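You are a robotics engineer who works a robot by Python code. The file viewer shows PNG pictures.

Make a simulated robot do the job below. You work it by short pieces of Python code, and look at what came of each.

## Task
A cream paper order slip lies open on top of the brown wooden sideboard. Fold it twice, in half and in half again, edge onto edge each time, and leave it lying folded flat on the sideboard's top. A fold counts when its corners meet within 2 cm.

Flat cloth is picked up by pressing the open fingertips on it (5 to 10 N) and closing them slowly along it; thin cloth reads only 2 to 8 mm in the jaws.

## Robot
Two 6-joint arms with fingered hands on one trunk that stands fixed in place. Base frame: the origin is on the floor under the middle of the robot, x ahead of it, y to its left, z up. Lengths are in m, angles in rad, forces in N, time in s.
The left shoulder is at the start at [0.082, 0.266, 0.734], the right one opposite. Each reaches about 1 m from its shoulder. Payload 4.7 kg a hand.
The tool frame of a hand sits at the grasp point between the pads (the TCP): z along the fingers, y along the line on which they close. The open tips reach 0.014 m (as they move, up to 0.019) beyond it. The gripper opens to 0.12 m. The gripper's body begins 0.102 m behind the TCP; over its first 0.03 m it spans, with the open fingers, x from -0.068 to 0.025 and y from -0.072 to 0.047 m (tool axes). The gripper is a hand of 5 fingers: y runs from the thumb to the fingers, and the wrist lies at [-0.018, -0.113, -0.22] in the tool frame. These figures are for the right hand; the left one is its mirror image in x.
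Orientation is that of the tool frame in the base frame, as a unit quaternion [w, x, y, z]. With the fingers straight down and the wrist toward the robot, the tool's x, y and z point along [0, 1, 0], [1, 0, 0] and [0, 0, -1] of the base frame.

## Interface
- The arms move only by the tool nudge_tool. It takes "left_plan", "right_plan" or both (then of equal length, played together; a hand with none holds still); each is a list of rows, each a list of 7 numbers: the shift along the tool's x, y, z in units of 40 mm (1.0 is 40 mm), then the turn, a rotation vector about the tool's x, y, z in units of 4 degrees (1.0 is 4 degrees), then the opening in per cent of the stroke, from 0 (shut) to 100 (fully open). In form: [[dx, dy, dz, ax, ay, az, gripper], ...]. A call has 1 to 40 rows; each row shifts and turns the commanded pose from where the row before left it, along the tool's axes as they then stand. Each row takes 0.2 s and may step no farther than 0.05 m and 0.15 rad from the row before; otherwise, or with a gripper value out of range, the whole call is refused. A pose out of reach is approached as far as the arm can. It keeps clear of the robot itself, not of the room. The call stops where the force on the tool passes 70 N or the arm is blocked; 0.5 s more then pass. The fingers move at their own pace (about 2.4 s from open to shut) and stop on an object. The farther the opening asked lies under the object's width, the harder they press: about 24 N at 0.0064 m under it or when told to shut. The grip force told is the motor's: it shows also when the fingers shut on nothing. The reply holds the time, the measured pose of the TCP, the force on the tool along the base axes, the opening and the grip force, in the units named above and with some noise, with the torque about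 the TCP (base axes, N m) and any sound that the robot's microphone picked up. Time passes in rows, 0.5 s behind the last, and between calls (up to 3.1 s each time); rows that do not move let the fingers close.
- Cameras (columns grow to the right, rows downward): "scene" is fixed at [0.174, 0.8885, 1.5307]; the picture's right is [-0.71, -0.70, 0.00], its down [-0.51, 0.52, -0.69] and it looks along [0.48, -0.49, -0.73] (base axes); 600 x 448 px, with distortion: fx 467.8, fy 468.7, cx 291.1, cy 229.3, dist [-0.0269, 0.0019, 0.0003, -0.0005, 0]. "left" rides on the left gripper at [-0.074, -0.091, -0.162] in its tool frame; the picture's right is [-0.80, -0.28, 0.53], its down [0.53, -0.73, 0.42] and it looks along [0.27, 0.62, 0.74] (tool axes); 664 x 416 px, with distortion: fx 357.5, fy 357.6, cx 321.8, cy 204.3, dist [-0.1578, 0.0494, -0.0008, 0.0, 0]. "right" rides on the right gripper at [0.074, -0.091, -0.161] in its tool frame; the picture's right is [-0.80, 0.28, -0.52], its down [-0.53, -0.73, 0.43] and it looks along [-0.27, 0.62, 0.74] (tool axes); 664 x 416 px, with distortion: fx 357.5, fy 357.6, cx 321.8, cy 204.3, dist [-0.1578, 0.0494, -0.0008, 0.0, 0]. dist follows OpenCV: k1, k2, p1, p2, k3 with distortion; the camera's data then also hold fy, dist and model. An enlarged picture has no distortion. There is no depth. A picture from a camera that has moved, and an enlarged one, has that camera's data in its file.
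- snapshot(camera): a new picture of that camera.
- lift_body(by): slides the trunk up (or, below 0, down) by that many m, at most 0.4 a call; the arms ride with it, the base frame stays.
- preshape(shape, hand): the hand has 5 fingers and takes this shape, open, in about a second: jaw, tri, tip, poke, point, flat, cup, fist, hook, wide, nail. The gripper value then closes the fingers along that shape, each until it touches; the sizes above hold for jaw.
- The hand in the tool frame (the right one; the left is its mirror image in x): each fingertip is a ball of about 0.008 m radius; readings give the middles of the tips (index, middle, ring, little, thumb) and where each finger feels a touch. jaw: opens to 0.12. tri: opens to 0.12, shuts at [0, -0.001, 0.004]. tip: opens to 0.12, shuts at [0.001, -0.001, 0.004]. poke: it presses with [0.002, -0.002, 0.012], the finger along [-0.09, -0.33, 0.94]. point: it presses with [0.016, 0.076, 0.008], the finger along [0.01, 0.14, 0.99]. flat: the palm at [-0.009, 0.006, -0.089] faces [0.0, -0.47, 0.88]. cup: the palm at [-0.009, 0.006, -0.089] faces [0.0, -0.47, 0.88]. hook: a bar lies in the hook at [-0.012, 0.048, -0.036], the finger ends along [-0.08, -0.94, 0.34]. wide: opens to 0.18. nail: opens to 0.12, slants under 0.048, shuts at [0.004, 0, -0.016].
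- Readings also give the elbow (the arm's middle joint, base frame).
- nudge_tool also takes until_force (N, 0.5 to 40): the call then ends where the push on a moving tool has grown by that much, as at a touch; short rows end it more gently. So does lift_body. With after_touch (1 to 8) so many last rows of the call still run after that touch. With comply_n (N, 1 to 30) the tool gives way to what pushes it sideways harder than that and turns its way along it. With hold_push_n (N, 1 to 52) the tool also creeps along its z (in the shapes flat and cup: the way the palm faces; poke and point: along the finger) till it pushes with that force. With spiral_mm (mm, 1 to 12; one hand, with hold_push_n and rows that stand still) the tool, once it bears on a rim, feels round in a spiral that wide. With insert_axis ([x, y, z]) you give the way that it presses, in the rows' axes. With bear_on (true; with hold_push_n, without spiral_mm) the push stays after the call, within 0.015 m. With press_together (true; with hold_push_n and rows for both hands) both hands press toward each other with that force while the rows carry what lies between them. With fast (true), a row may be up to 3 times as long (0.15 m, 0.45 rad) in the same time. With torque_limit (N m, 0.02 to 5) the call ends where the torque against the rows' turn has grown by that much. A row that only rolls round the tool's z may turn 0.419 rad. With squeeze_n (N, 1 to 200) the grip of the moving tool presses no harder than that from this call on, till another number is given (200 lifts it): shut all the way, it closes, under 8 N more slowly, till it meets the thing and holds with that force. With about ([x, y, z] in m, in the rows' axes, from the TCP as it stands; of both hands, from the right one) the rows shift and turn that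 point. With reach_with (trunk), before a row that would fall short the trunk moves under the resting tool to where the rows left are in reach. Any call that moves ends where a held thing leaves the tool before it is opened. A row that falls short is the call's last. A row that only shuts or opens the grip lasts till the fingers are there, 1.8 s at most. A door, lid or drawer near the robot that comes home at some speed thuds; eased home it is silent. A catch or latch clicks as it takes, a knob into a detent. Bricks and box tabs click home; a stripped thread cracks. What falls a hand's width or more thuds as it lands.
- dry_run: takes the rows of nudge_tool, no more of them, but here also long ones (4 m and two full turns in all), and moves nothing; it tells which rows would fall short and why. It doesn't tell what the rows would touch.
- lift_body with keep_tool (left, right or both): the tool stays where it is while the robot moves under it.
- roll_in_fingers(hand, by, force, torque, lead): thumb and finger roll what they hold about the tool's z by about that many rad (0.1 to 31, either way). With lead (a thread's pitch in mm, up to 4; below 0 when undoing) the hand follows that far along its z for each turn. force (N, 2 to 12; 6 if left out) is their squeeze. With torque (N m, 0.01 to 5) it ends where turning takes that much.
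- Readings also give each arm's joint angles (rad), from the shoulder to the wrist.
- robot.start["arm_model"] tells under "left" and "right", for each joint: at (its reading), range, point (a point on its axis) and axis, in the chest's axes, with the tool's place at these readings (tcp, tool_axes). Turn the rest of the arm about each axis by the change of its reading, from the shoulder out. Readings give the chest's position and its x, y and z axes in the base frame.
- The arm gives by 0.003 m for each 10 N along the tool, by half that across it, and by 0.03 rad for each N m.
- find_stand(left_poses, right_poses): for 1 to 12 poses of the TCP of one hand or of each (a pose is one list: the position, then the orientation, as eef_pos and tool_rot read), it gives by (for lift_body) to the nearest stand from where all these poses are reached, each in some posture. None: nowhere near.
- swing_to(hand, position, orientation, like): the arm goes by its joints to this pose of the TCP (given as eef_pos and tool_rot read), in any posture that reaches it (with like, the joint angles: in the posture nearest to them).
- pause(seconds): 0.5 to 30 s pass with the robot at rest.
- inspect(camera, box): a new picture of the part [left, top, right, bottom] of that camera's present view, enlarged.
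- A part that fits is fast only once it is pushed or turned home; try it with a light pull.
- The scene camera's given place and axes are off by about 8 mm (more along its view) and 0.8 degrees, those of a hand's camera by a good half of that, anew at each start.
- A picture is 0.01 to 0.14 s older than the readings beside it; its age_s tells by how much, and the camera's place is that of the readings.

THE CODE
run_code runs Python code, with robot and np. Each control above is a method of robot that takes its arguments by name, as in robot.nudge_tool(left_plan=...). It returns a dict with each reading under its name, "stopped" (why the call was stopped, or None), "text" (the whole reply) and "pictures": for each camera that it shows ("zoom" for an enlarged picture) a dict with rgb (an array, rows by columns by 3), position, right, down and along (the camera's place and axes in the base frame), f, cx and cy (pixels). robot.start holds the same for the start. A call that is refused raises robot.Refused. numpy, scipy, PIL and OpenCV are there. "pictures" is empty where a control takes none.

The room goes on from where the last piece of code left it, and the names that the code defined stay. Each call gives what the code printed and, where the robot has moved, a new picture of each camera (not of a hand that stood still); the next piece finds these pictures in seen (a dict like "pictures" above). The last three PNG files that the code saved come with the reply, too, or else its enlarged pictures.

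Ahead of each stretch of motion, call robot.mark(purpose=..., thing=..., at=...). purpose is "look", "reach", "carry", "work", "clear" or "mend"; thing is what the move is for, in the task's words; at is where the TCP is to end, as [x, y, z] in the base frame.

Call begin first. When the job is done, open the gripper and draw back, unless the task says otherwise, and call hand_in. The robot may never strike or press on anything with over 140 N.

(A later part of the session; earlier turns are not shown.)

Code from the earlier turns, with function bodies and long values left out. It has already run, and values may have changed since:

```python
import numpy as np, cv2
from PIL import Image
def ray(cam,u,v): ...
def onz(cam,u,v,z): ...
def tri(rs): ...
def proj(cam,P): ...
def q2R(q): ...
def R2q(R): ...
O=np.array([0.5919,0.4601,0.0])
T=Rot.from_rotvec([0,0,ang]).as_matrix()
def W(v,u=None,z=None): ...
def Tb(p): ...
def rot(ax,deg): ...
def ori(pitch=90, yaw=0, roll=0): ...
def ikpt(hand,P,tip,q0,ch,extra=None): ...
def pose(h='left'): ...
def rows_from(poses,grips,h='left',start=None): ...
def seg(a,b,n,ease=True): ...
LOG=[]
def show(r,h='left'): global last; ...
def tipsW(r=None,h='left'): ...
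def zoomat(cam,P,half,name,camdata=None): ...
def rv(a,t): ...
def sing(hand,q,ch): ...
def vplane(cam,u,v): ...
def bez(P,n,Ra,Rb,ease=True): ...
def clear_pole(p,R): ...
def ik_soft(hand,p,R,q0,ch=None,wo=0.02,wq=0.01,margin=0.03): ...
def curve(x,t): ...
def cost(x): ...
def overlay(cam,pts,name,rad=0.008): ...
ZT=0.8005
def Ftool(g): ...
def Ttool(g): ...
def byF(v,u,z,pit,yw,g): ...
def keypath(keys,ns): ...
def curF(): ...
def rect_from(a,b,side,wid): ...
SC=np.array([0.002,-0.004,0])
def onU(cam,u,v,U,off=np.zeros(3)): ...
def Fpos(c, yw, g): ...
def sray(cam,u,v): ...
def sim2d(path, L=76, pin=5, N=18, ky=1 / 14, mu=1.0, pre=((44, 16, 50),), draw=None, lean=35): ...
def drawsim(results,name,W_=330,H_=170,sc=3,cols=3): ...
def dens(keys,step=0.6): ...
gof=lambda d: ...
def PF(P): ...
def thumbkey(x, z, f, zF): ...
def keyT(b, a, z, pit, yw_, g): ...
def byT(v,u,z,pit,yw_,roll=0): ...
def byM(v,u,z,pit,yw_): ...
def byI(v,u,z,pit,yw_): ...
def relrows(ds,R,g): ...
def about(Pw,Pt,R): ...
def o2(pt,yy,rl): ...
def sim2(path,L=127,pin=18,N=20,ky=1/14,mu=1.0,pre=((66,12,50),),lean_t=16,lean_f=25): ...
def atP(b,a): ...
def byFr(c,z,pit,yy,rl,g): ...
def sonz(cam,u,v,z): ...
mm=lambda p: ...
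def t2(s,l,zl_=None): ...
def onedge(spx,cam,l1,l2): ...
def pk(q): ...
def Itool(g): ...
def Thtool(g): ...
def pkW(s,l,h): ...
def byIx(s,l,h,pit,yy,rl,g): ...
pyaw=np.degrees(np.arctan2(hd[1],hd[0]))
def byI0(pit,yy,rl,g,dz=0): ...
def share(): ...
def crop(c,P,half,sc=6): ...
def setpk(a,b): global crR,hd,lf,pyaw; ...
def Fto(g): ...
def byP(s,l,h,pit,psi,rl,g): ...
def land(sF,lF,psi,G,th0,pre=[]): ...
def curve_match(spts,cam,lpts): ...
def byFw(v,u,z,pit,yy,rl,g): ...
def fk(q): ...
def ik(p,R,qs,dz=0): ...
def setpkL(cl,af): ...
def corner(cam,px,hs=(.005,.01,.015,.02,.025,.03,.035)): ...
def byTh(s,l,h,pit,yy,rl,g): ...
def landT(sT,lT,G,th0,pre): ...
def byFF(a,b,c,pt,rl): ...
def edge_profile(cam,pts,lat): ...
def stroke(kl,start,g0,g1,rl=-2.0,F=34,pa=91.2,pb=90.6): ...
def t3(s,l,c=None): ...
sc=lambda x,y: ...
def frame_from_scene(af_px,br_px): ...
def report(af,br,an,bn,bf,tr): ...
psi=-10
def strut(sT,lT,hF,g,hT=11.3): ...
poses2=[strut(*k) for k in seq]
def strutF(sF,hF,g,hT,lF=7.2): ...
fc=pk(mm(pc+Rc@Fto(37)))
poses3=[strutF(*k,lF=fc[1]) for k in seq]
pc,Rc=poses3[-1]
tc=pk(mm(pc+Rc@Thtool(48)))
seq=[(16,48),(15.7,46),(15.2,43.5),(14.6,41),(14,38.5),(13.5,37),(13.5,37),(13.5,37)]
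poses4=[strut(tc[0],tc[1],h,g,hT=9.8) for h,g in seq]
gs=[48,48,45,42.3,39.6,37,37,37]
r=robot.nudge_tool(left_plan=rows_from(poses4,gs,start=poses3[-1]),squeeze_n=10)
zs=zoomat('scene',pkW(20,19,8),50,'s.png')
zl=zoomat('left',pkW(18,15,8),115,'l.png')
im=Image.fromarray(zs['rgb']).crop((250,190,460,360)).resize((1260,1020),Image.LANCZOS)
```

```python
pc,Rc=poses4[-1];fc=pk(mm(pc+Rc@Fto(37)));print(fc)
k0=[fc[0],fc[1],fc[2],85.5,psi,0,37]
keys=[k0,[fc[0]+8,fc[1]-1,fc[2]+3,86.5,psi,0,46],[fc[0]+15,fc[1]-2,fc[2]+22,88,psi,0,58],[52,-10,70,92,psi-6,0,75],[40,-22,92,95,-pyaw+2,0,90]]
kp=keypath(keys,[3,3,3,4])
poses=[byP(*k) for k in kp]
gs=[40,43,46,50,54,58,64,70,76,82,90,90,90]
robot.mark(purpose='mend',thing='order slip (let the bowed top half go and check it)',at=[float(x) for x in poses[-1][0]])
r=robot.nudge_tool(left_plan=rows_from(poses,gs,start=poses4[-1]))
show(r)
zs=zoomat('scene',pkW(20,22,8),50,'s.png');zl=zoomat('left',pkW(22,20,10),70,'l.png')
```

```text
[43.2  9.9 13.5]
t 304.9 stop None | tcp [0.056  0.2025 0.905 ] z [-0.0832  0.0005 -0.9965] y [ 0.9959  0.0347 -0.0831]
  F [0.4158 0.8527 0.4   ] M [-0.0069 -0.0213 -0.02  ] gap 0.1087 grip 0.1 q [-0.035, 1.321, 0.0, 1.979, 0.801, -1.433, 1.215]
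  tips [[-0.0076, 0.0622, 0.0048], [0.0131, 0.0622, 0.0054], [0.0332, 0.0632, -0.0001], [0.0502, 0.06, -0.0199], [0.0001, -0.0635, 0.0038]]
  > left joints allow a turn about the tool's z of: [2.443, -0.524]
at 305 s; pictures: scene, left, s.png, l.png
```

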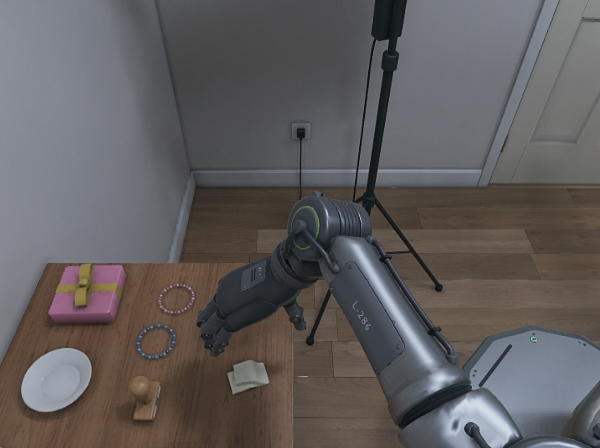

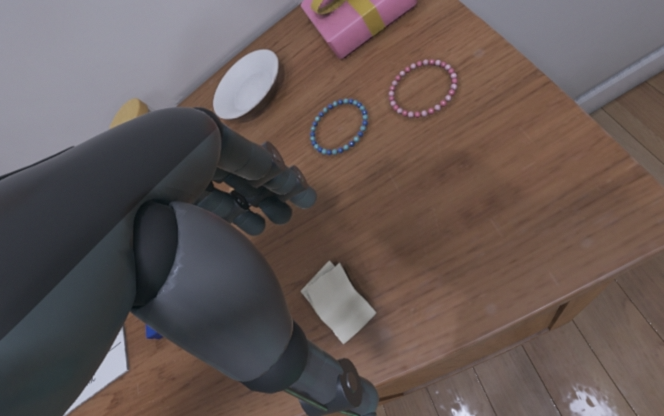

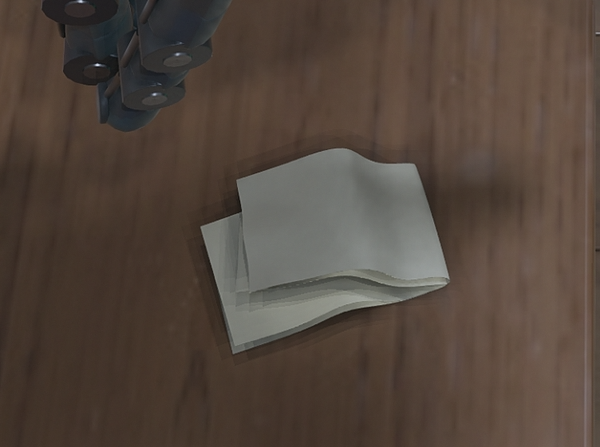

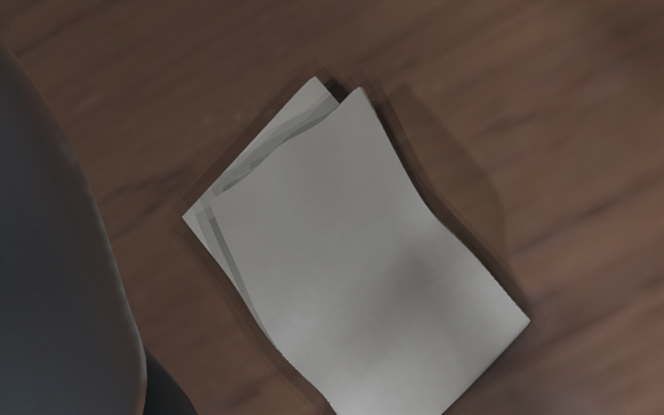

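```python
im=Image.fromarray(zs['rgb']).crop((185,135,465,370)).resize((1260,1058),Image.LANCZOS);im.save('a.png')
im=Image.fromarray(zl['rgb']).crop((170,60,400,290)).resize((1035,1035),Image.LANCZOS);im.save('b.png')
report((232,354),(200,227),((249,292),(212,204)),((236,292),(214,196)),((233,346),(182,218)),((236,180),(361,87)))
print('crR',t3((414,164),(531,321)))
for x in curve_match([(413,164),(400,163.5),(385,163),(372,160),(360,154),(348,149),(335,149),(315,154),(280,166),(237,180)],zl,[(533,323),(505,290),(480,260),(455,236),(437,220),(422,198),(400,160),(380,122),(361,87)]): print('R',x)
```

```text
yaw 18.6 corner [ 53.3 214.6]
{'An': array([53. , 30.6, 15.2]), 'Bn': array([55.6, 29.5, 13.7]), 'Bf': array([60.6, 40.2,  6.9]), 'Af': array([62. , 38.5,  0.5])} topR [49.  -4.6 11.6]
{'AnBn': 3.2, 'AnBf': 14.8, 'AnAf': 19.0, 'BnBf': 13.6, 'BnAf': 17.2, 'BfAf': 6.8} folded corners 17.4
crR (array([-0.9,  1. ,  1.5]), array([0.7, 0.7]))
R [0.1, 1.1, 2.6, np.float64(0.0)]
R [3.8, 0.7, 4.4, np.float64(0.0)]
R [8.0, 0.4, 6.5, np.float64(0.1)]
R [11.5, -0.1, 9.6, np.float64(0.1)]
R [14.6, -0.6, 14.1, np.float64(0.3)]
R [17.8, -0.9, 18.1, np.float64(0.4)]
R [21.3, -1.6, 19.1, np.float64(0.3)]
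R [27.0, -2.2, 18.4, np.float64(0.4)]
R [36.9, -3.4, 15.4, np.float64(0.3)]
R [49.3, -4.9, 11.9, np.float64(6.7)]
at 305 s; pictures: a.png, b.png
```

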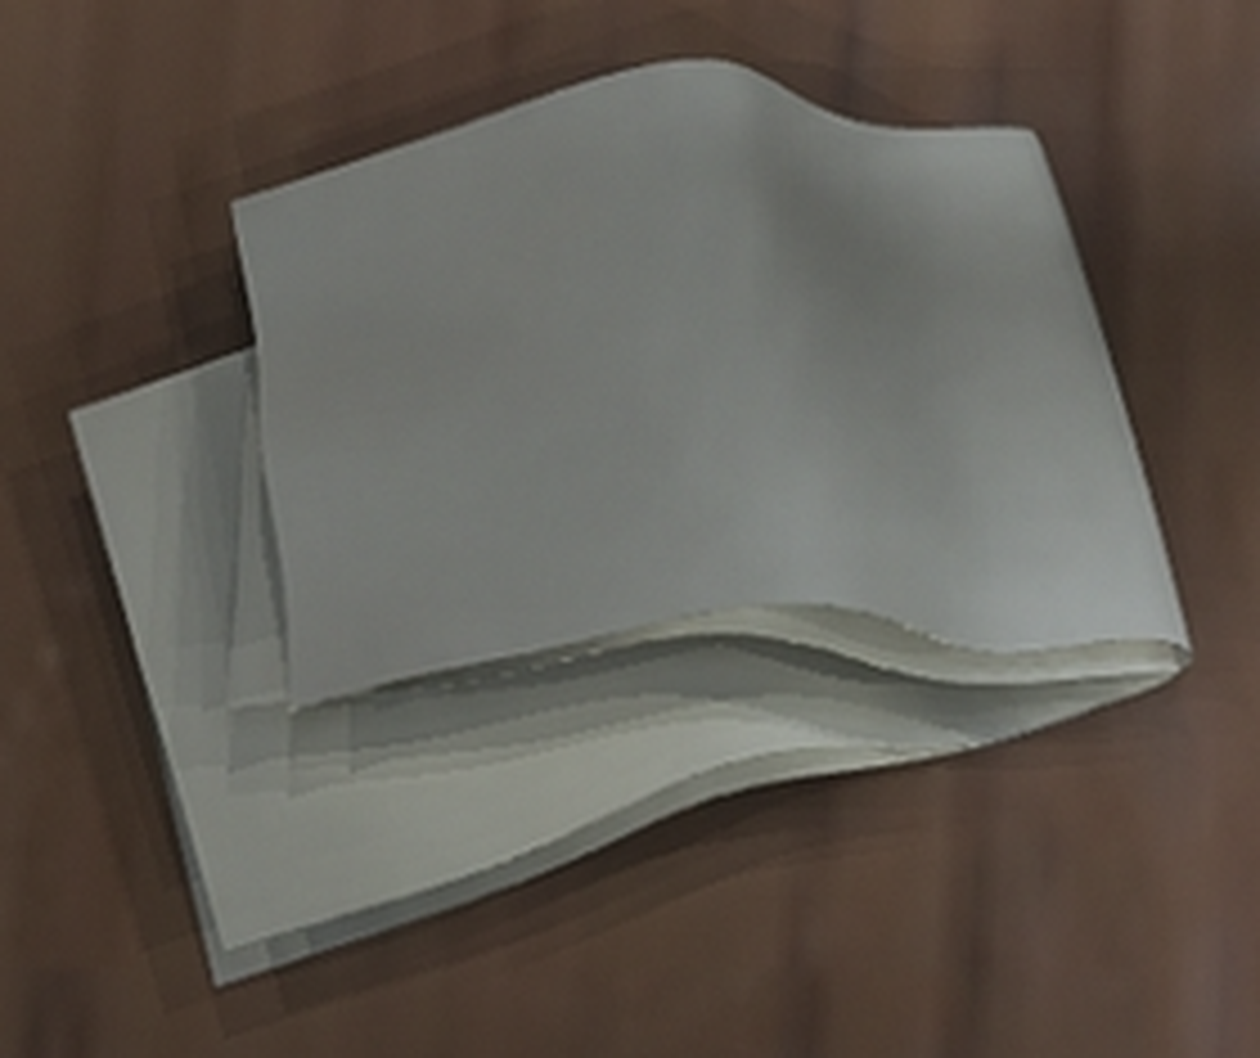

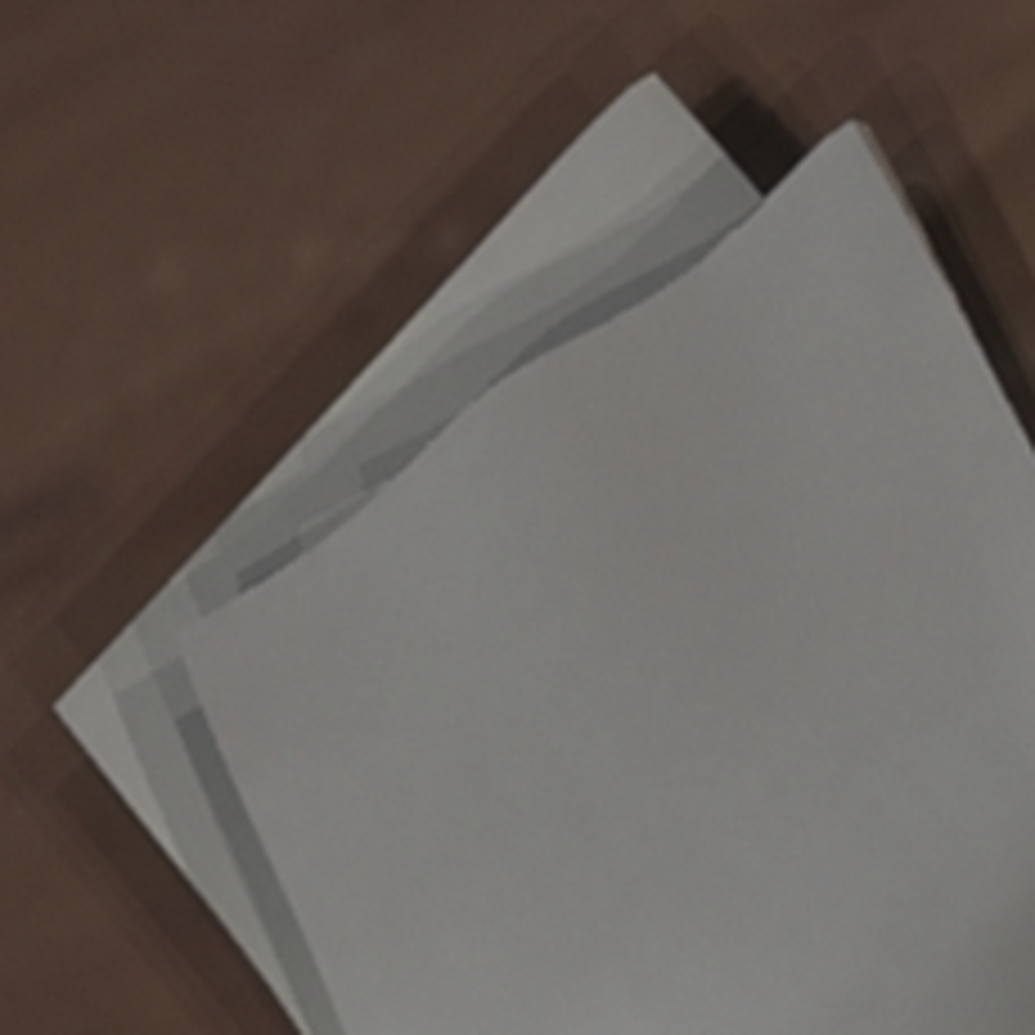

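```python
import inspect as _i
print(pose())
```

```text
(array([0.4901, 0.6439, 0.905 ]), array([[-0.7243,  0.6869, -0.0597],
       [ 0.6895,  0.722 , -0.0579],
       [ 0.0034, -0.0831, -0.9965]]))
at 305 s; pictures: none, as the robot has not moved
```

```python
Pc=pkW(32,19,8)
zs=zoomat('scene',Pc,36,'zs.png')
zl=zoomat('left',Pc,90,'zl.png')
c=robot.snapshot(camera='scene')['pictures']['scene'];Image.fromarray(c['rgb']).save('sc.png')
print(zs['rgb'].shape,zl['rgb'].shape)
```

```text
(447, 600, 3) (415, 664, 3)
at 305 s; pictures: zs.png, zl.png, sc.png
```

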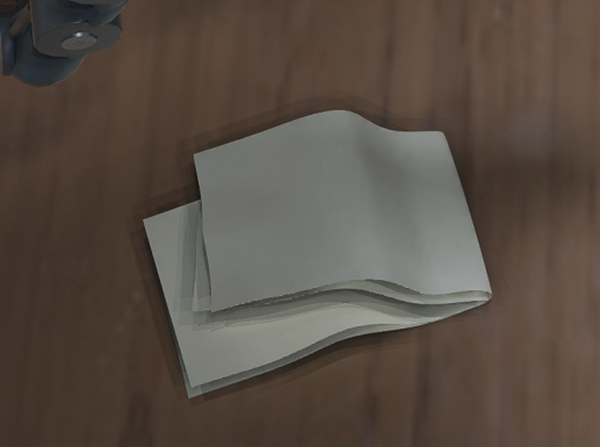

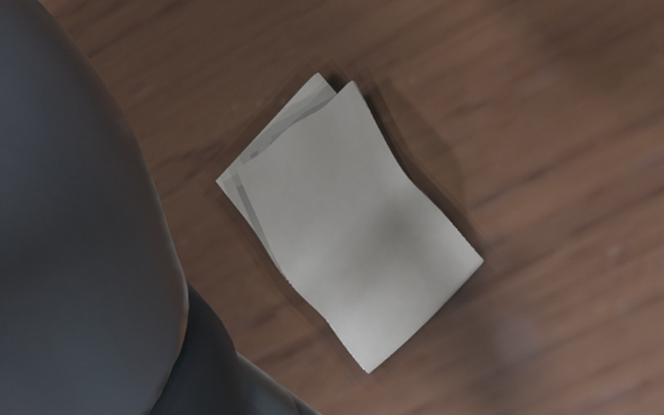

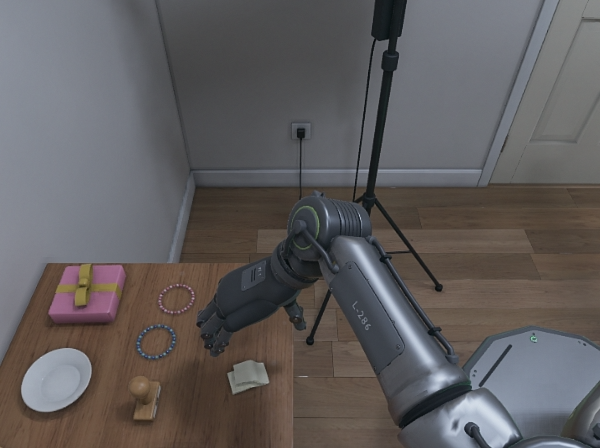

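```python
import os, glob
print(sorted(glob.glob('*.png'),key=os.path.getmtime))
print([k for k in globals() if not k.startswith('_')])
print(len(LOG))
for r in LOG:
    tw=tipsW(r)
    p=np.array(r['left_eef_pos']);R=q2R(r['left_tool_rot']);z=T.T@R[:,2]
    print(round(r['t'],1),np.round(mm(tw[0]),0),np.round(mm(tw[1]),0),'th',np.round(mm(tw[4]),0),'F',np.round(T.T@np.array(r['left_ft_force']),1),'z',np.round(z,2))
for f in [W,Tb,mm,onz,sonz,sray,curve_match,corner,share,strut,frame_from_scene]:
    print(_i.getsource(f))
print(T,ZT)
```

```text
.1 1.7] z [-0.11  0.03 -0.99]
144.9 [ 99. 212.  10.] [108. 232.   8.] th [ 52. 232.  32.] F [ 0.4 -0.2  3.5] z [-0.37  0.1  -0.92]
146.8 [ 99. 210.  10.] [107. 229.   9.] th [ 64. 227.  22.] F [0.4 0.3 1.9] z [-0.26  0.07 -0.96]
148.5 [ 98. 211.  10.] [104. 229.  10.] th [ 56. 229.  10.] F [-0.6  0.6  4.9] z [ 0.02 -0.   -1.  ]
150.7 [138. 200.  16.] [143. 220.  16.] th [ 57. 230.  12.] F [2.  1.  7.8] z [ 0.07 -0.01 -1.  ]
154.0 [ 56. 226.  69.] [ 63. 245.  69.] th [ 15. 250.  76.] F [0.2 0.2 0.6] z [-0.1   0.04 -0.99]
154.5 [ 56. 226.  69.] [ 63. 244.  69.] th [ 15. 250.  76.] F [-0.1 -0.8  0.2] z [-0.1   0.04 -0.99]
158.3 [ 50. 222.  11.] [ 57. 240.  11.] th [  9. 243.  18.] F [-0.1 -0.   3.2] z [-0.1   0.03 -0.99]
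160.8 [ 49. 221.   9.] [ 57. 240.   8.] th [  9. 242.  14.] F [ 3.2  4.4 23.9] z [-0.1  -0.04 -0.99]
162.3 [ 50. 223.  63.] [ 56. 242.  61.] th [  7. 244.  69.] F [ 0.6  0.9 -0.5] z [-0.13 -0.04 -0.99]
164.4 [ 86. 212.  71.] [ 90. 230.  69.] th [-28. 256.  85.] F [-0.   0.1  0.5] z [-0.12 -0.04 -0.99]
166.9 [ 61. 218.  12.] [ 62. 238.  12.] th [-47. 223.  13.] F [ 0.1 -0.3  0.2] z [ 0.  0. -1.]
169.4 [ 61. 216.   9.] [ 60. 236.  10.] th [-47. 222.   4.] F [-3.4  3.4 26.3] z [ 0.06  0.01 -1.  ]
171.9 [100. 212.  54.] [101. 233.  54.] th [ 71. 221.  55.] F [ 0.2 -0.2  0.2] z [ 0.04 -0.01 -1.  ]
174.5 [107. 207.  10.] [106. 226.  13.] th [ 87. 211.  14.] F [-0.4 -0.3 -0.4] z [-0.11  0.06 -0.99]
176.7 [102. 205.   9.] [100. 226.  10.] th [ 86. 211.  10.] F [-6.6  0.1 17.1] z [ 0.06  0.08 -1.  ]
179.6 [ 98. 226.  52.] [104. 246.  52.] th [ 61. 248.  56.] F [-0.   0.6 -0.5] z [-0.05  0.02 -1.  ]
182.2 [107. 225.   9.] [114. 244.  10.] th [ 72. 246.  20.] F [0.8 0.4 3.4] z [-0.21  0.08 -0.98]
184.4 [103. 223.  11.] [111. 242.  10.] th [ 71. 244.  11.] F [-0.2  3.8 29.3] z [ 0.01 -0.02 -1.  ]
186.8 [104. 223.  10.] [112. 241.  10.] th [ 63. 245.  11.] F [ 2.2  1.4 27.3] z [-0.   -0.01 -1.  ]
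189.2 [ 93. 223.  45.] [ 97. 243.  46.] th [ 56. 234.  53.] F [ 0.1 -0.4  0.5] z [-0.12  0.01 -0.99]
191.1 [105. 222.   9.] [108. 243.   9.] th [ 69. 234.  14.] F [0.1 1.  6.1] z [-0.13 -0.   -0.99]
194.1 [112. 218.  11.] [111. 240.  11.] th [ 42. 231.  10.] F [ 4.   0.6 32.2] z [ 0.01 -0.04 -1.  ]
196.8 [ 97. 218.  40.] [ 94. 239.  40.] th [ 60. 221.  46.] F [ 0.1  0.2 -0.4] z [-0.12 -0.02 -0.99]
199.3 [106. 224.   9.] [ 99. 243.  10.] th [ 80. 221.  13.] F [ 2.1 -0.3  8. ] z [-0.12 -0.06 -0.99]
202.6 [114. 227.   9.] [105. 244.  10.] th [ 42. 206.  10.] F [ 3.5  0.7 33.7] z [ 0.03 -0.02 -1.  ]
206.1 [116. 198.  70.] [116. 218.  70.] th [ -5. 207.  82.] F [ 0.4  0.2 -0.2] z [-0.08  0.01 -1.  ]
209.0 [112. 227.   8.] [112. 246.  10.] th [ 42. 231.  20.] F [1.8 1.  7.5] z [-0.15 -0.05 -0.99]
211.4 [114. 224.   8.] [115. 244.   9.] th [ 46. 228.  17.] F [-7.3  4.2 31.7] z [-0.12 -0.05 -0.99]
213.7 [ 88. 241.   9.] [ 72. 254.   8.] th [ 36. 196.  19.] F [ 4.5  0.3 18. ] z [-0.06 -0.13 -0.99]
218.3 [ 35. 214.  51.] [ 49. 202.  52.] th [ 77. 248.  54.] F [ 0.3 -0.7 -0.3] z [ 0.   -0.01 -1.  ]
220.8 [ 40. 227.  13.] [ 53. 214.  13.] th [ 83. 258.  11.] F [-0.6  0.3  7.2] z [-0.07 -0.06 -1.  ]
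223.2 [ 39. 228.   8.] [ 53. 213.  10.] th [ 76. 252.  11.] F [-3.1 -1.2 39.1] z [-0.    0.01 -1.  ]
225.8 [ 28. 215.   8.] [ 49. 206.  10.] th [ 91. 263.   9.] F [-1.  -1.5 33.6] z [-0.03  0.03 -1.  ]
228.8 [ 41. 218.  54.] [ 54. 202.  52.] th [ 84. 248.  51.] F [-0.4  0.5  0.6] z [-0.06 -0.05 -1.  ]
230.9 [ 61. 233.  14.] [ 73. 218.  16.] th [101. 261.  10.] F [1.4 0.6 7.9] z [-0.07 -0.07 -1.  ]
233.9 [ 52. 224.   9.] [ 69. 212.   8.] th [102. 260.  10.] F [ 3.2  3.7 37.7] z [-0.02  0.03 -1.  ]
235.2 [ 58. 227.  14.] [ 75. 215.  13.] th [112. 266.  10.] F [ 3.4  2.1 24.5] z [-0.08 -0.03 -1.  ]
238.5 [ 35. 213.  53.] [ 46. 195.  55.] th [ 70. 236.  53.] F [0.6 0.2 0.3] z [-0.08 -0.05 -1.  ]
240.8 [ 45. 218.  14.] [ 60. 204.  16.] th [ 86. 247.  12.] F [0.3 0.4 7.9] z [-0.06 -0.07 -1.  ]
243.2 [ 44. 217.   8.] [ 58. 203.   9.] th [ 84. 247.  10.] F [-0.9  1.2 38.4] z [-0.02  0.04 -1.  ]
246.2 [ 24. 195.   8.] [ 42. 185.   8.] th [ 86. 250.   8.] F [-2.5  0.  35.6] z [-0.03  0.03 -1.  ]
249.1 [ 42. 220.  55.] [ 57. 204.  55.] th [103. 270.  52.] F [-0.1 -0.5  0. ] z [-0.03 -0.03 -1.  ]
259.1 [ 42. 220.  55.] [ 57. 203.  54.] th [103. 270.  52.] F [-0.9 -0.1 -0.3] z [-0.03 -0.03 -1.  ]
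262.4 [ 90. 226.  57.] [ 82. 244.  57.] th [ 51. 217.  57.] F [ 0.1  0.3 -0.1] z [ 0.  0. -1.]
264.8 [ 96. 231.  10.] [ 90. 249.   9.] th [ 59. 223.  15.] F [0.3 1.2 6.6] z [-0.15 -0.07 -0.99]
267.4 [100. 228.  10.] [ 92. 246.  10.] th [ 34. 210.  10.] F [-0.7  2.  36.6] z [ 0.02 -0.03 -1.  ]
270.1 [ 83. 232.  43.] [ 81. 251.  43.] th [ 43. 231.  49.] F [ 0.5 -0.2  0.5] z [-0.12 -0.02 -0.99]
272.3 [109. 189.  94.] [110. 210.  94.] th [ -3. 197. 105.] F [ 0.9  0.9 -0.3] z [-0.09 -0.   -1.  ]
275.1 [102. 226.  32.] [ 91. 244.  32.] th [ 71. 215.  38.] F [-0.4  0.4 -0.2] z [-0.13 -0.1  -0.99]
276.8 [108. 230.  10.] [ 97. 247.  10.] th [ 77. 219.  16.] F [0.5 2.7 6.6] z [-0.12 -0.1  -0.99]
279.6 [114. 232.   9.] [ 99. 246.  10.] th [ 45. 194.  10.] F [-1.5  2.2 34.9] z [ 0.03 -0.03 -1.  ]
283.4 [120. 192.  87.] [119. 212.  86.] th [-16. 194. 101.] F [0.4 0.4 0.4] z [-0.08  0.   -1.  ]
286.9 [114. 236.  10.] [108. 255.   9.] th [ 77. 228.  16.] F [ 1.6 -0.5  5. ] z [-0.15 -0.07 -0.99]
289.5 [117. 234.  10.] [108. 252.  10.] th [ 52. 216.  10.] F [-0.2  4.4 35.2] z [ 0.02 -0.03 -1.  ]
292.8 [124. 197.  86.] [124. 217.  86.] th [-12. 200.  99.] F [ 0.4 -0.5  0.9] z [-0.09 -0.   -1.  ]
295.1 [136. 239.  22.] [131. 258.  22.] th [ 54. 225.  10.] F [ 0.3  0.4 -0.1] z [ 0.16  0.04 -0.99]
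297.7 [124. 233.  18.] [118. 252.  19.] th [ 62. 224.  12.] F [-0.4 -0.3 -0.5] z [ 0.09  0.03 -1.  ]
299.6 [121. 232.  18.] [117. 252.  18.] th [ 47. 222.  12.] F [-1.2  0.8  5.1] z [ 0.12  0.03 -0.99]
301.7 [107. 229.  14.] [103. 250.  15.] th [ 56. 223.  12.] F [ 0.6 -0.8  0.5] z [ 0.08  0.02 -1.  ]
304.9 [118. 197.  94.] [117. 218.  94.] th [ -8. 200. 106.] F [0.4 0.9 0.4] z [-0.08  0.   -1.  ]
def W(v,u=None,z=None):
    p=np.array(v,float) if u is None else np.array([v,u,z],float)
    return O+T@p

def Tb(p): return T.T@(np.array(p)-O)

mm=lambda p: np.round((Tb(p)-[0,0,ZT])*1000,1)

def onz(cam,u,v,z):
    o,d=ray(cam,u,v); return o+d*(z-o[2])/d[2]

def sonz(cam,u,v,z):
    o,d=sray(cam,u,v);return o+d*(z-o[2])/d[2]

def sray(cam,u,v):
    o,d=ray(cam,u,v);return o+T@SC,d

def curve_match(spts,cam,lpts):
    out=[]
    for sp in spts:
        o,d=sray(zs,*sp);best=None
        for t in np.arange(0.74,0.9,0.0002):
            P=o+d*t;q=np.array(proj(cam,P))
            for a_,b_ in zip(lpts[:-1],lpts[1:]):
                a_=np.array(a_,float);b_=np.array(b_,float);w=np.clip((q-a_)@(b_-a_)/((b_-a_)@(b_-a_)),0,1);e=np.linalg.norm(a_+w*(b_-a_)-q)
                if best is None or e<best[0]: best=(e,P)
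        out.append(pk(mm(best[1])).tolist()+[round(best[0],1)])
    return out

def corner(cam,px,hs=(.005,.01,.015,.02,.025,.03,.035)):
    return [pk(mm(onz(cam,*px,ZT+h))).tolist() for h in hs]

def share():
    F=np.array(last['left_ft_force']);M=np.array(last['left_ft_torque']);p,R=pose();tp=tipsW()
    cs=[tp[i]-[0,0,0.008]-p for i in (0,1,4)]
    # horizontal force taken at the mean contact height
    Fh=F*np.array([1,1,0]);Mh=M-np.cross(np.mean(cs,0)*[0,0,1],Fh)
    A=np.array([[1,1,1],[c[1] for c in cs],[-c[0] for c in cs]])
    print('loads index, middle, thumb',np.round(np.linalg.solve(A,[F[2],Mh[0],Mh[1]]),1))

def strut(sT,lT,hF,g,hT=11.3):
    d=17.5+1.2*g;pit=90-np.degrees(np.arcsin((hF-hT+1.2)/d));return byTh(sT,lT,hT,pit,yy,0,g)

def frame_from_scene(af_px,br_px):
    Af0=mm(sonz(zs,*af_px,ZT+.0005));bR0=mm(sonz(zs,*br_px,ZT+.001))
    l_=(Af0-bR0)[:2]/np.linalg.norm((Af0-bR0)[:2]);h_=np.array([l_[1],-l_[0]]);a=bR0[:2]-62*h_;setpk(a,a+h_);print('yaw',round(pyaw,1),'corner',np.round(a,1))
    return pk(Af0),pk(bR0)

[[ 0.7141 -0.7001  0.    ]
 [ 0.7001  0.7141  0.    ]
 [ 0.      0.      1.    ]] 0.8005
at 305 s; pictures: none, as the robot has not moved
```

```python
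print(sorted(glob.glob('*.png'),key=os.path.getmtime), os.getcwd())
for r in LOG:
    if r['t']>146: break
    tw=tipsW(r)
    print(round(r['t'],1),np.round(mm(tw[0]),0).astype(int).tolist(),'th',np.round(mm(tw[4]),0).astype(int).tolist(),'Fz',round(r['left_ft_force'][2],1))
print(SC,O)
```

```text
['c.png', 'l2.png', 'l0.png', 's.png', 'l.png', 'a.png', 'b.png', 'zs.png', 'zl.png', 'sc.png'] /workdir/runs/start0
6.2 [-55, 106, 130] th [-149, 208, 132] Fz -0.2
8.1 [-54, 106, 231] th [-148, 208, 233] Fz 0.7
11.9 [167, 165, 80] th [31, 191, 83] Fz -0.2
19.0 [167, 164, 79] th [31, 190, 82] Fz 0.4
21.3 [108, 246, 26] th [60, 253, 27] Fz 0.2
23.2 [108, 249, 10] th [59, 256, 12] Fz -0.7
25.8 [100, 248, 9] th [65, 254, 10] Fz 10.2
29.4 [44, 245, 11] th [8, 257, 12] Fz 3.8
32.4 [24, 246, 14] th [-34, 246, -12] Fz -0.4
33.9 [23, 245, 8] th [-35, 245, -18] Fz 0.9
35.7 [13, 244, 8] th [-20, 248, -15] Fz 0.1
38.8 [18, 244, 8] th [-8, 247, 12] Fz 4.7
41.4 [35, 249, 8] th [23, 253, 17] Fz 10.0
43.2 [39, 248, 8] th [8, 252, 18] Fz 2.8
49.0 [30, 234, 27] th [33, 276, 28] Fz -0.1
51.0 [30, 234, 26] th [32, 277, 28] Fz -0.5
53.3 [64, 213, 14] th [17, 271, 25] Fz 0.1
55.2 [66, 219, 8] th [21, 278, 18] Fz -0.2
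58.0 [69, 221, 9] th [61, 237, 21] Fz 7.8
58.6 [67, 222, 10] th [63, 234, 19] Fz 7.2
61.3 [82, 207, 11] th [52, 248, 11] Fz 2.7
62.6 [82, 206, 10] th [52, 247, 10] Fz 7.7
64.8 [86, 203, 9] th [49, 241, 16] Fz 0.3
67.0 [84, 204, 9] th [72, 220, 19] Fz 3.8
68.5 [83, 205, 10] th [71, 224, 17] Fz 3.5
70.5 [84, 204, 12] th [70, 226, 12] Fz 8.0
72.2 [105, 188, 12] th [69, 226, 12] Fz 2.6
76.0 [95, 251, 44] th [45, 200, 44] Fz -0.5
79.0 [16, 208, 96] th [-50, 217, 67] Fz -0.8
79.9 [73, 200, 153] th [16, 160, 162] Fz -0.8
80.6 [75, 198, 159] th [20, 166, 164] Fz 0.8
83.9 [86, 197, 21] th [30, 165, 25] Fz 1.0
85.7 [84, 199, 9] th [28, 167, 10] Fz 4.8
87.3 [82, 198, 6] th [27, 166, 7] Fz 15.6
90.5 [62, 198, 47] th [8, 165, 58] Fz -0.2
91.3 [62, 197, 49] th [8, 165, 59] Fz -0.3
93.2 [56, 167, 20] th [7, 128, 22] Fz -0.5
94.8 [57, 167, 9] th [8, 127, 9] Fz 6.3
96.4 [54, 167, 8] th [6, 127, 7] Fz 20.5
98.8 [51, 230, 35] th [2, 188, 39] Fz 0.2
99.3 [51, 230, 35] th [2, 189, 38] Fz -0.7
101.5 [52, 229, 9] th [1, 187, 10] Fz 2.5
103.5 [48, 226, 7] th [-3, 188, 5] Fz 28.7
107.2 [100, 190, 108] th [42, 177, 134] Fz 0.0
108.1 [61, 214, 75] th [-61, 262, 68] Fz 0.0
111.2 [49, 178, 33] th [50, 268, 34] Fz 1.1
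113.5 [48, 180, 10] th [48, 270, 11] Fz 0.3
114.7 [49, 179, 8] th [50, 269, 9] Fz 12.3
116.2 [48, 177, 9] th [56, 268, 11] Fz 7.0
120.0 [101, 222, 9] th [10, 228, 10] Fz 5.7
123.1 [58, 227, 16] th [-30, 245, -1] Fz 0.0
124.7 [58, 228, 9] th [-30, 246, -8] Fz 2.8
127.0 [26, 233, 9] th [-61, 252, -9] Fz 8.5
129.6 [26, 235, 9] th [-24, 246, 1] Fz 6.8
130.1 [26, 235, 8] th [-24, 246, 1] Fz 7.4
132.1 [26, 234, 9] th [-19, 258, 17] Fz 10.6
134.1 [28, 233, 10] th [-4, 251, 21] Fz 5.8
135.9 [33, 230, 10] th [21, 240, 17] Fz 3.0
138.2 [70, 218, 27] th [8, 252, 29] Fz -0.9
138.7 [71, 218, 27] th [8, 252, 28] Fz -0.2
140.5 [100, 212, 16] th [4, 245, 29] Fz 0.2
142.3 [101, 211, 8] th [4, 243, 21] Fz 1.7
144.9 [99, 212, 10] th [52, 232, 32] Fz 3.5
[ 0.002 -0.004  0.   ] [0.5919 0.4601 0.    ]
at 305 s; pictures: none, as the robot has not moved
```

```python
import cv2
def enh(z,name,k=2,lo=40,hi=170):
    a=np.clip((z['rgb'].astype(float)-lo)/(hi-lo),0,1)*255
    Image.fromarray(a.astype(np.uint8)).resize((a.shape[1]*k,a.shape[0]*k),Image.BICUBIC).save(name)
enh(zs,'a.png');enh(zl,'b.png')
cl=[(484,261),(468,243),(450,223),(430,200),(412,182),(395,158),(380,128),(353,81)]
print(curve_match([(443,133),(420,131),(395,130),(370,120),(343,110),(315,113),(270,128),(235,141),(195,155)],zl,cl))
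op=[(368,374),(352,352),(335,330),(318,306),(300,290),(285,275),(270,245),(250,205),(240,168)]
print(curve_match([(490,293),(460,294),(435,295),(410,290),(385,283),(360,279),(330,285),(290,295),(250,303),(211,310)],zl,op))
ze=zoomat('scene',W(0.02,0.235,ZT),75,'c.png')
```

```text
[[-0.1, 1.3, 2.5, np.float64(0.0)], [4.5, 0.9, 5.4, np.float64(0.2)], [9.4, 0.5, 8.1, np.float64(0.0)], [14.1, -0.4, 13.4, np.float64(0.1)], [19.1, -1.5, 18.7, np.float64(0.1)], [24.6, -2.2, 19.4, np.float64(0.2)], [33.8, -3.3, 16.7, np.float64(0.1)], [41.0, -3.9, 14.6, np.float64(0.3)], [49.2, -4.8, 12.0, np.float64(5.0)]]
[[0.6, 37.9, 4.2, np.float64(0.2)], [6.5, 37.3, 6.4, np.float64(0.1)], [11.4, 36.8, 8.1, np.float64(0.3)], [16.0, 35.9, 11.5, np.float64(0.2)], [20.7, 35.5, 16.9, np.float64(0.2)], [25.2, 34.5, 19.7, np.float64(0.3)], [31.0, 33.8, 19.4, np.float64(0.3)], [38.8, 32.9, 18.7, np.float64(0.3)], [46.4, 31.4, 17.3, np.float64(0.1)], [53.9, 29.5, 15.4, np.float64(7.7)]]
at 305 s; pictures: a.png, b.png, c.png
```

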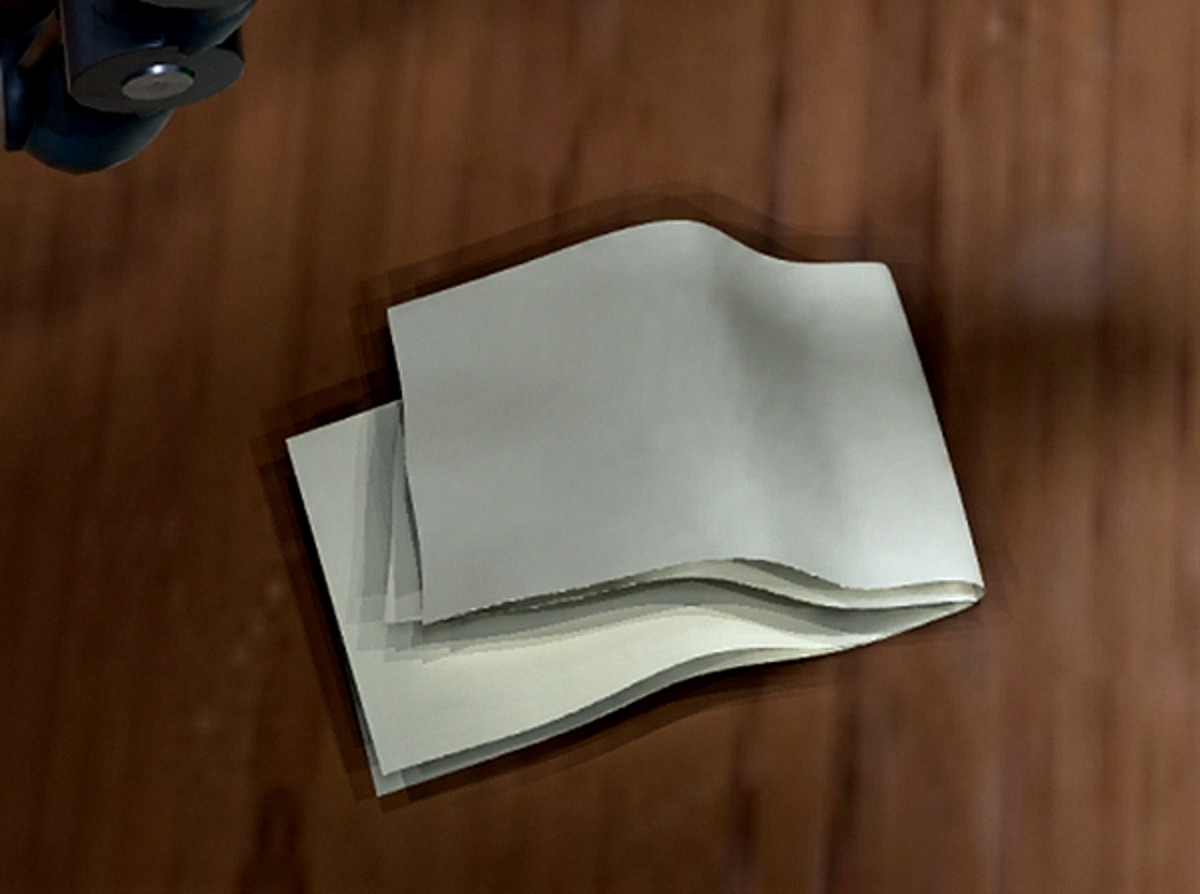

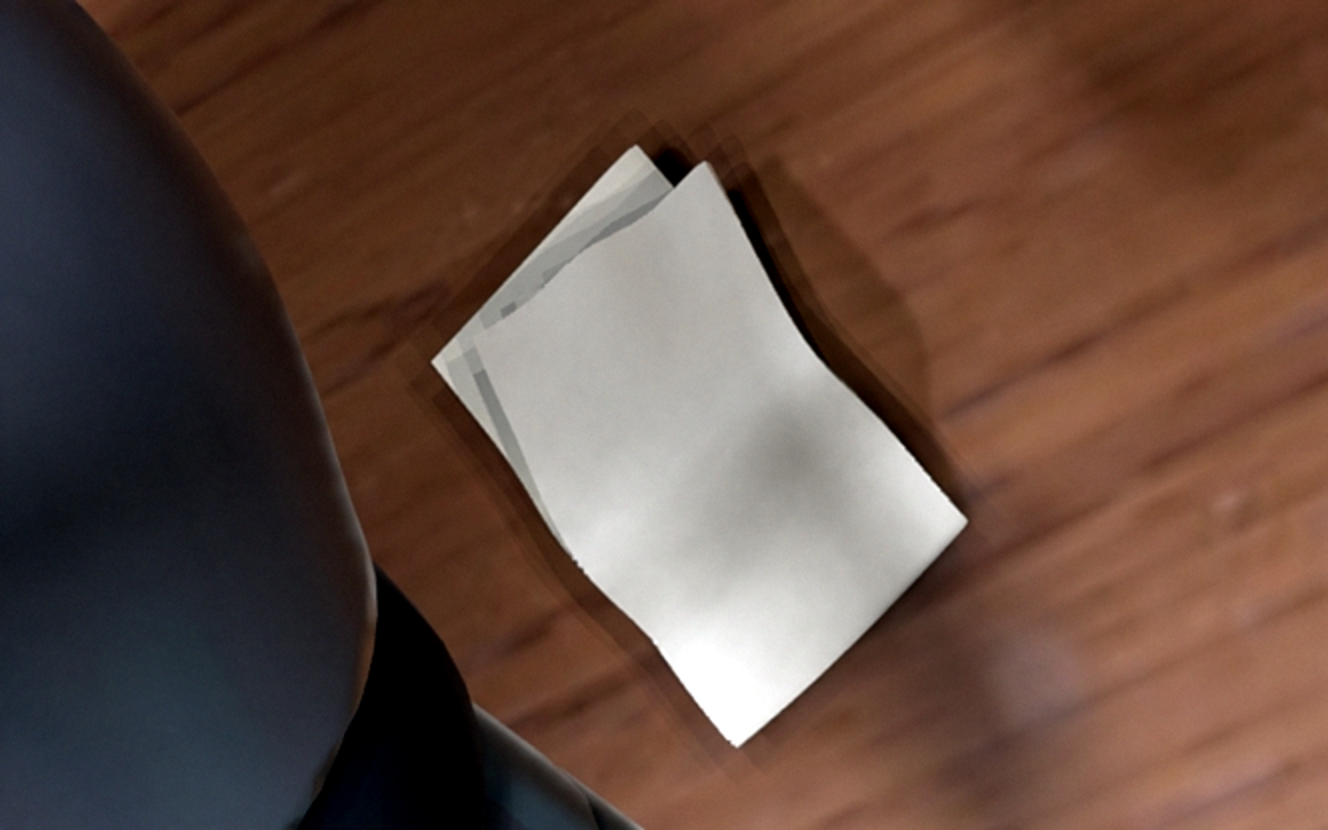

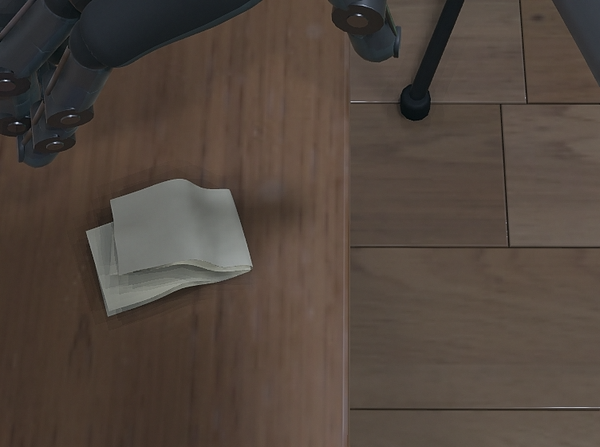

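```python
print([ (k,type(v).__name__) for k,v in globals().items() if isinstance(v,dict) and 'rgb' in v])
tiles=[]
for r in LOG:
    if round(r['t'],1) in (206.1,249.1,262.4,272.3,283.4,292.8,304.9):
        pics=r.get('pictures',{})
        print(r['t'],list(pics))
        if 'scene' in pics:
            row=[]
            for cam,half in (('scene',30),('left',60)):
                c=pics[cam];u,v=proj(c,pkW(30,19,8));u=int(u);v=int(v)
                a=np.array(Image.fromarray(c['rgb']).crop((u-half,v-half,u+half,v+half)).resize((300,300),Image.LANCZOS))
                row.append(a)
            tiles.append(np.vstack(row))
if tiles: Image.fromarray(np.clip((np.hstack(tiles).astype(float)-30)*1.6,0,255).astype(np.uint8)).save('c.png')
```

```text
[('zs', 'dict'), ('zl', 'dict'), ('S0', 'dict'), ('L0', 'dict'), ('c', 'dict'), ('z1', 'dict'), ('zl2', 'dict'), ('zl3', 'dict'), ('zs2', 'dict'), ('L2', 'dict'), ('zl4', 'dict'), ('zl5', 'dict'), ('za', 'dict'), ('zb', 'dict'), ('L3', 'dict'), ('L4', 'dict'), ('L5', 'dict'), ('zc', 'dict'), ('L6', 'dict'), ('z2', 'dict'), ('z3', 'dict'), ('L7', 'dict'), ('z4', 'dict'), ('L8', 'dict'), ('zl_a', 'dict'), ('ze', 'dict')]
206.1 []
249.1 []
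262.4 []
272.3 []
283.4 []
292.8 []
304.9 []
at 305 s; pictures: none, as the robot has not moved
```

```python
G=5.3
tgt=byP(18.9,17,42,96,-4,-1,G)
p0=pose()
ps=seg(p0,tgt,12)
gs=list(np.linspace(90,G,11))[1:]+[G,G]
rows=rows_from(ps,gs)
print(robot.dry_run(left_plan=rows)['text'][:300])
# lowest tip height on the way
for (p,R),g in zip(ps,gs): print(pk(mm(p+R@Fto(g))),pk(mm(p+R@Thtool(g))))
robot.mark(purpose='mend',thing='wave in the folded order slip',at=[float(x) for x in tgt[0]])
r=robot.nudge_tool(left_plan=rows,squeeze_n=10);show(r)
print([pk(mm(t)).tolist() for t in tipsW()])
zs2=zoomat('scene',pkW(25,19,15),45,'a.png');zl2=zoomat('left',pkW(25,19,15),130,'b.png')
```

```text
every row is in reach
left fingertips at the last pose, as now bent (base frame): [[0.507, 0.714, 0.836], [0.489, 0.724, 0.836], [0.473, 0.736, 0.84], [0.458, 0.744, 0.859], [0.436, 0.611, 0.85]]
[ 54.1 -23.5  91.8] [-57.2   5.2 102.7]
[ 50.  -19.5  88.3] [-51.8   4.9  98.5]
[ 46.  -15.1  84. ] [-46.4   5.   93.5]
[ 42.1 -10.5  79.1] [-40.8   5.4  87.9]
[38.3 -5.9 73.9] [-35.1   6.2  81.9]
[34.3 -1.3 68.4] [-29.3   7.2  75.6]
[30.4  2.9 63. ] [-23.4   8.5  69.4]
[26.2  6.9 57.8] [-17.6   9.9  63.3]
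[22.2 10.5 53. ] [-11.7  11.3  57.6]
[17.8 13.4 48.8] [-6.  12.8 52.5]
[18.5 15.5 44.9] [-5.3 14.5 48.6]
[18.9 17.  42. ] [-4.9 15.7 45.7]
t 307.7 stop None | tcp [0.0559 0.2327 0.8475] z [-0.0959 -0.0417 -0.9945] y [ 0.963   0.249  -0.1033]
  F [ 0.7071  0.007  -1.    ] M [ 0.0283  0.0003 -0.04  ] gap 0.0087 grip 0.1 q [-0.08, 1.21, 0.0, 1.92, 0.679, -1.475, 1.351]
  tips [[-0.0075, 0.0116, 0.0037], [0.0129, 0.0117, 0.0051], [0.0324, 0.0126, 0.0005], [0.0508, 0.0139, -0.013], [-0.0003, -0.0132, 0.0031]]
  > left joints allow a turn about the tool's z of: [2.618, -0.524]
[[18.8, 8.0, 42.2], [20.2, 28.3, 40.5], [22.9, 47.8, 44.7], [26.9, 66.2, 57.7], [-5.2, 16.9, 45.3]]
at 308 s; pictures: scene, left, a.png, b.png
```

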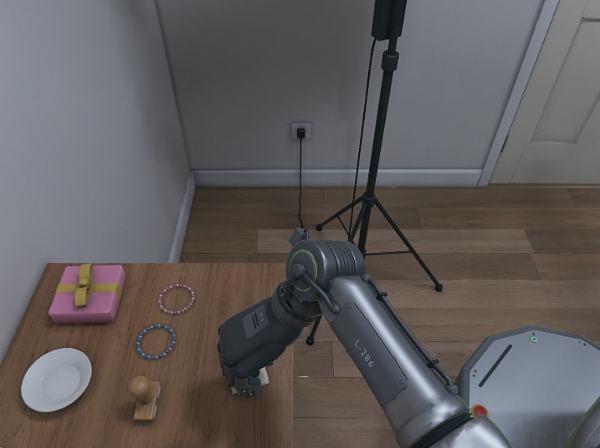

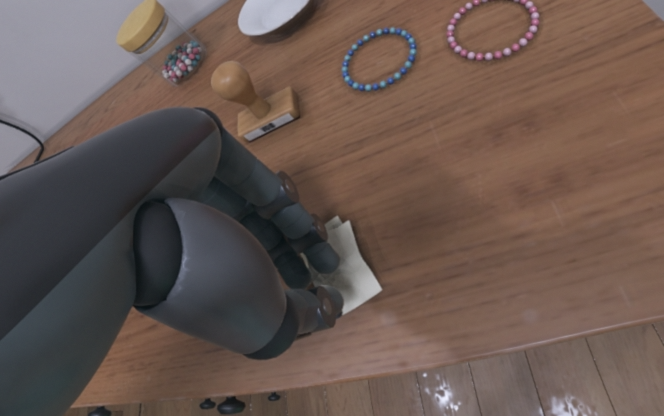

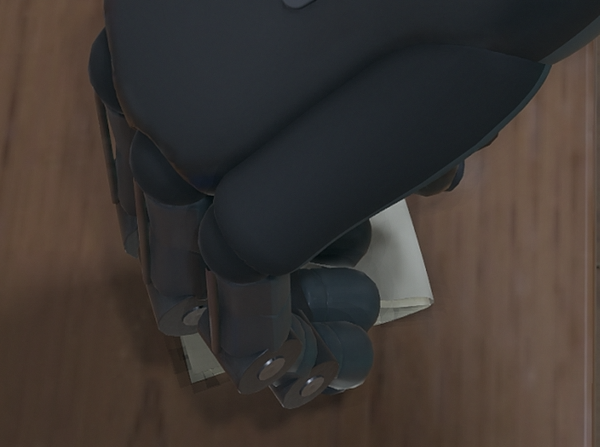

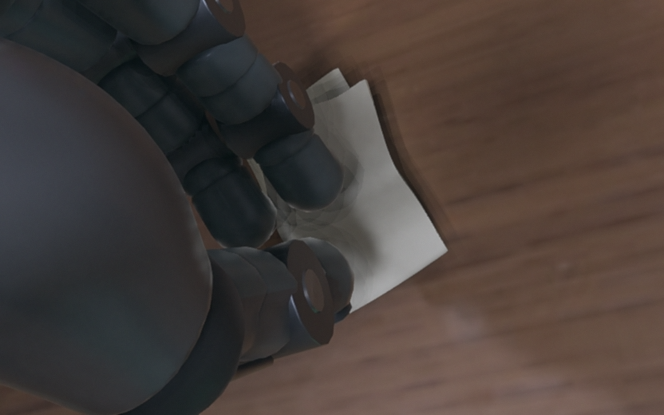

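```python
ks=[(18.6,16.5,35,96,-4,0),(18.5,16.5,29.5,96,-4,0),(19.5,16.7,26,96,-3.5,0),(21.6,17.0,21.7,96,-2.5,0),(23.8,17.4,16.7,96,-1.5,0),(25.0,17.8,13,96,-0.5,0),(25.5,18,10.5,96,0,0),(25.5,18,8.5,96,0,0),(25.5,18,6.5,96,0,0)]
ps=[byP(*k,G) for k in ks]
robot.mark(purpose='work',thing='order slip: press the wave down',at=[float(x) for x in ps[-2][0]])
r=robot.nudge_tool(left_plan=rows_from(ps,[G]*len(ps),start=tgt),until_force=2.5,squeeze_n=1);show(r)
print([pk(mm(t)).tolist() for t in tipsW()]);share()
zs2=zoomat('scene',pkW(25,19,5),45,'a.png');zl2=zoomat('left',pkW(25,19,5),110,'b.png')
```

```text
t 310.2 stop stopped in row 9 (left hand): the force on the tool changed by as much as was asked; the commanded pose now lies on the row's line, as far along as the tool got | tcp [0.0638 0.2348 0.8156] z [-0.1007 -0.0351 -0.9943] y [ 0.9412  0.3205 -0.1066]
  F [ 0.3626 -0.9157  1.7   ] M [0.0141 0.0001 0.    ] gap 0.0087 grip 0.8 q [-0.042, 1.107, 0.0, 1.854, 0.586, -1.525, 1.333]
  tips [[-0.007, 0.0111, 0.0048], [0.0133, 0.0117, 0.0033], [0.0327, 0.0064, -0.0001], [0.0514, 0.0101, -0.0144], [-0.0003, -0.0132, 0.0031]]
  > left joints allow a turn about the tool's z of: [2.793, -0.524]
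  > stopped in row 9 (left hand): the force on the tool changed by as much as was asked; the commanded pose now lies on the row's line, as far along as the tool got
[[26.9, 8.8, 9.1], [27.6, 29.1, 10.6], [22.6, 48.5, 14.5], [27.8, 67.2, 28.3], [2.9, 15.4, 13.4]]
loads index, middle, thumb [-0.6  1.6  0.6]
at 310 s; pictures: scene, left, a.png, b.png
```

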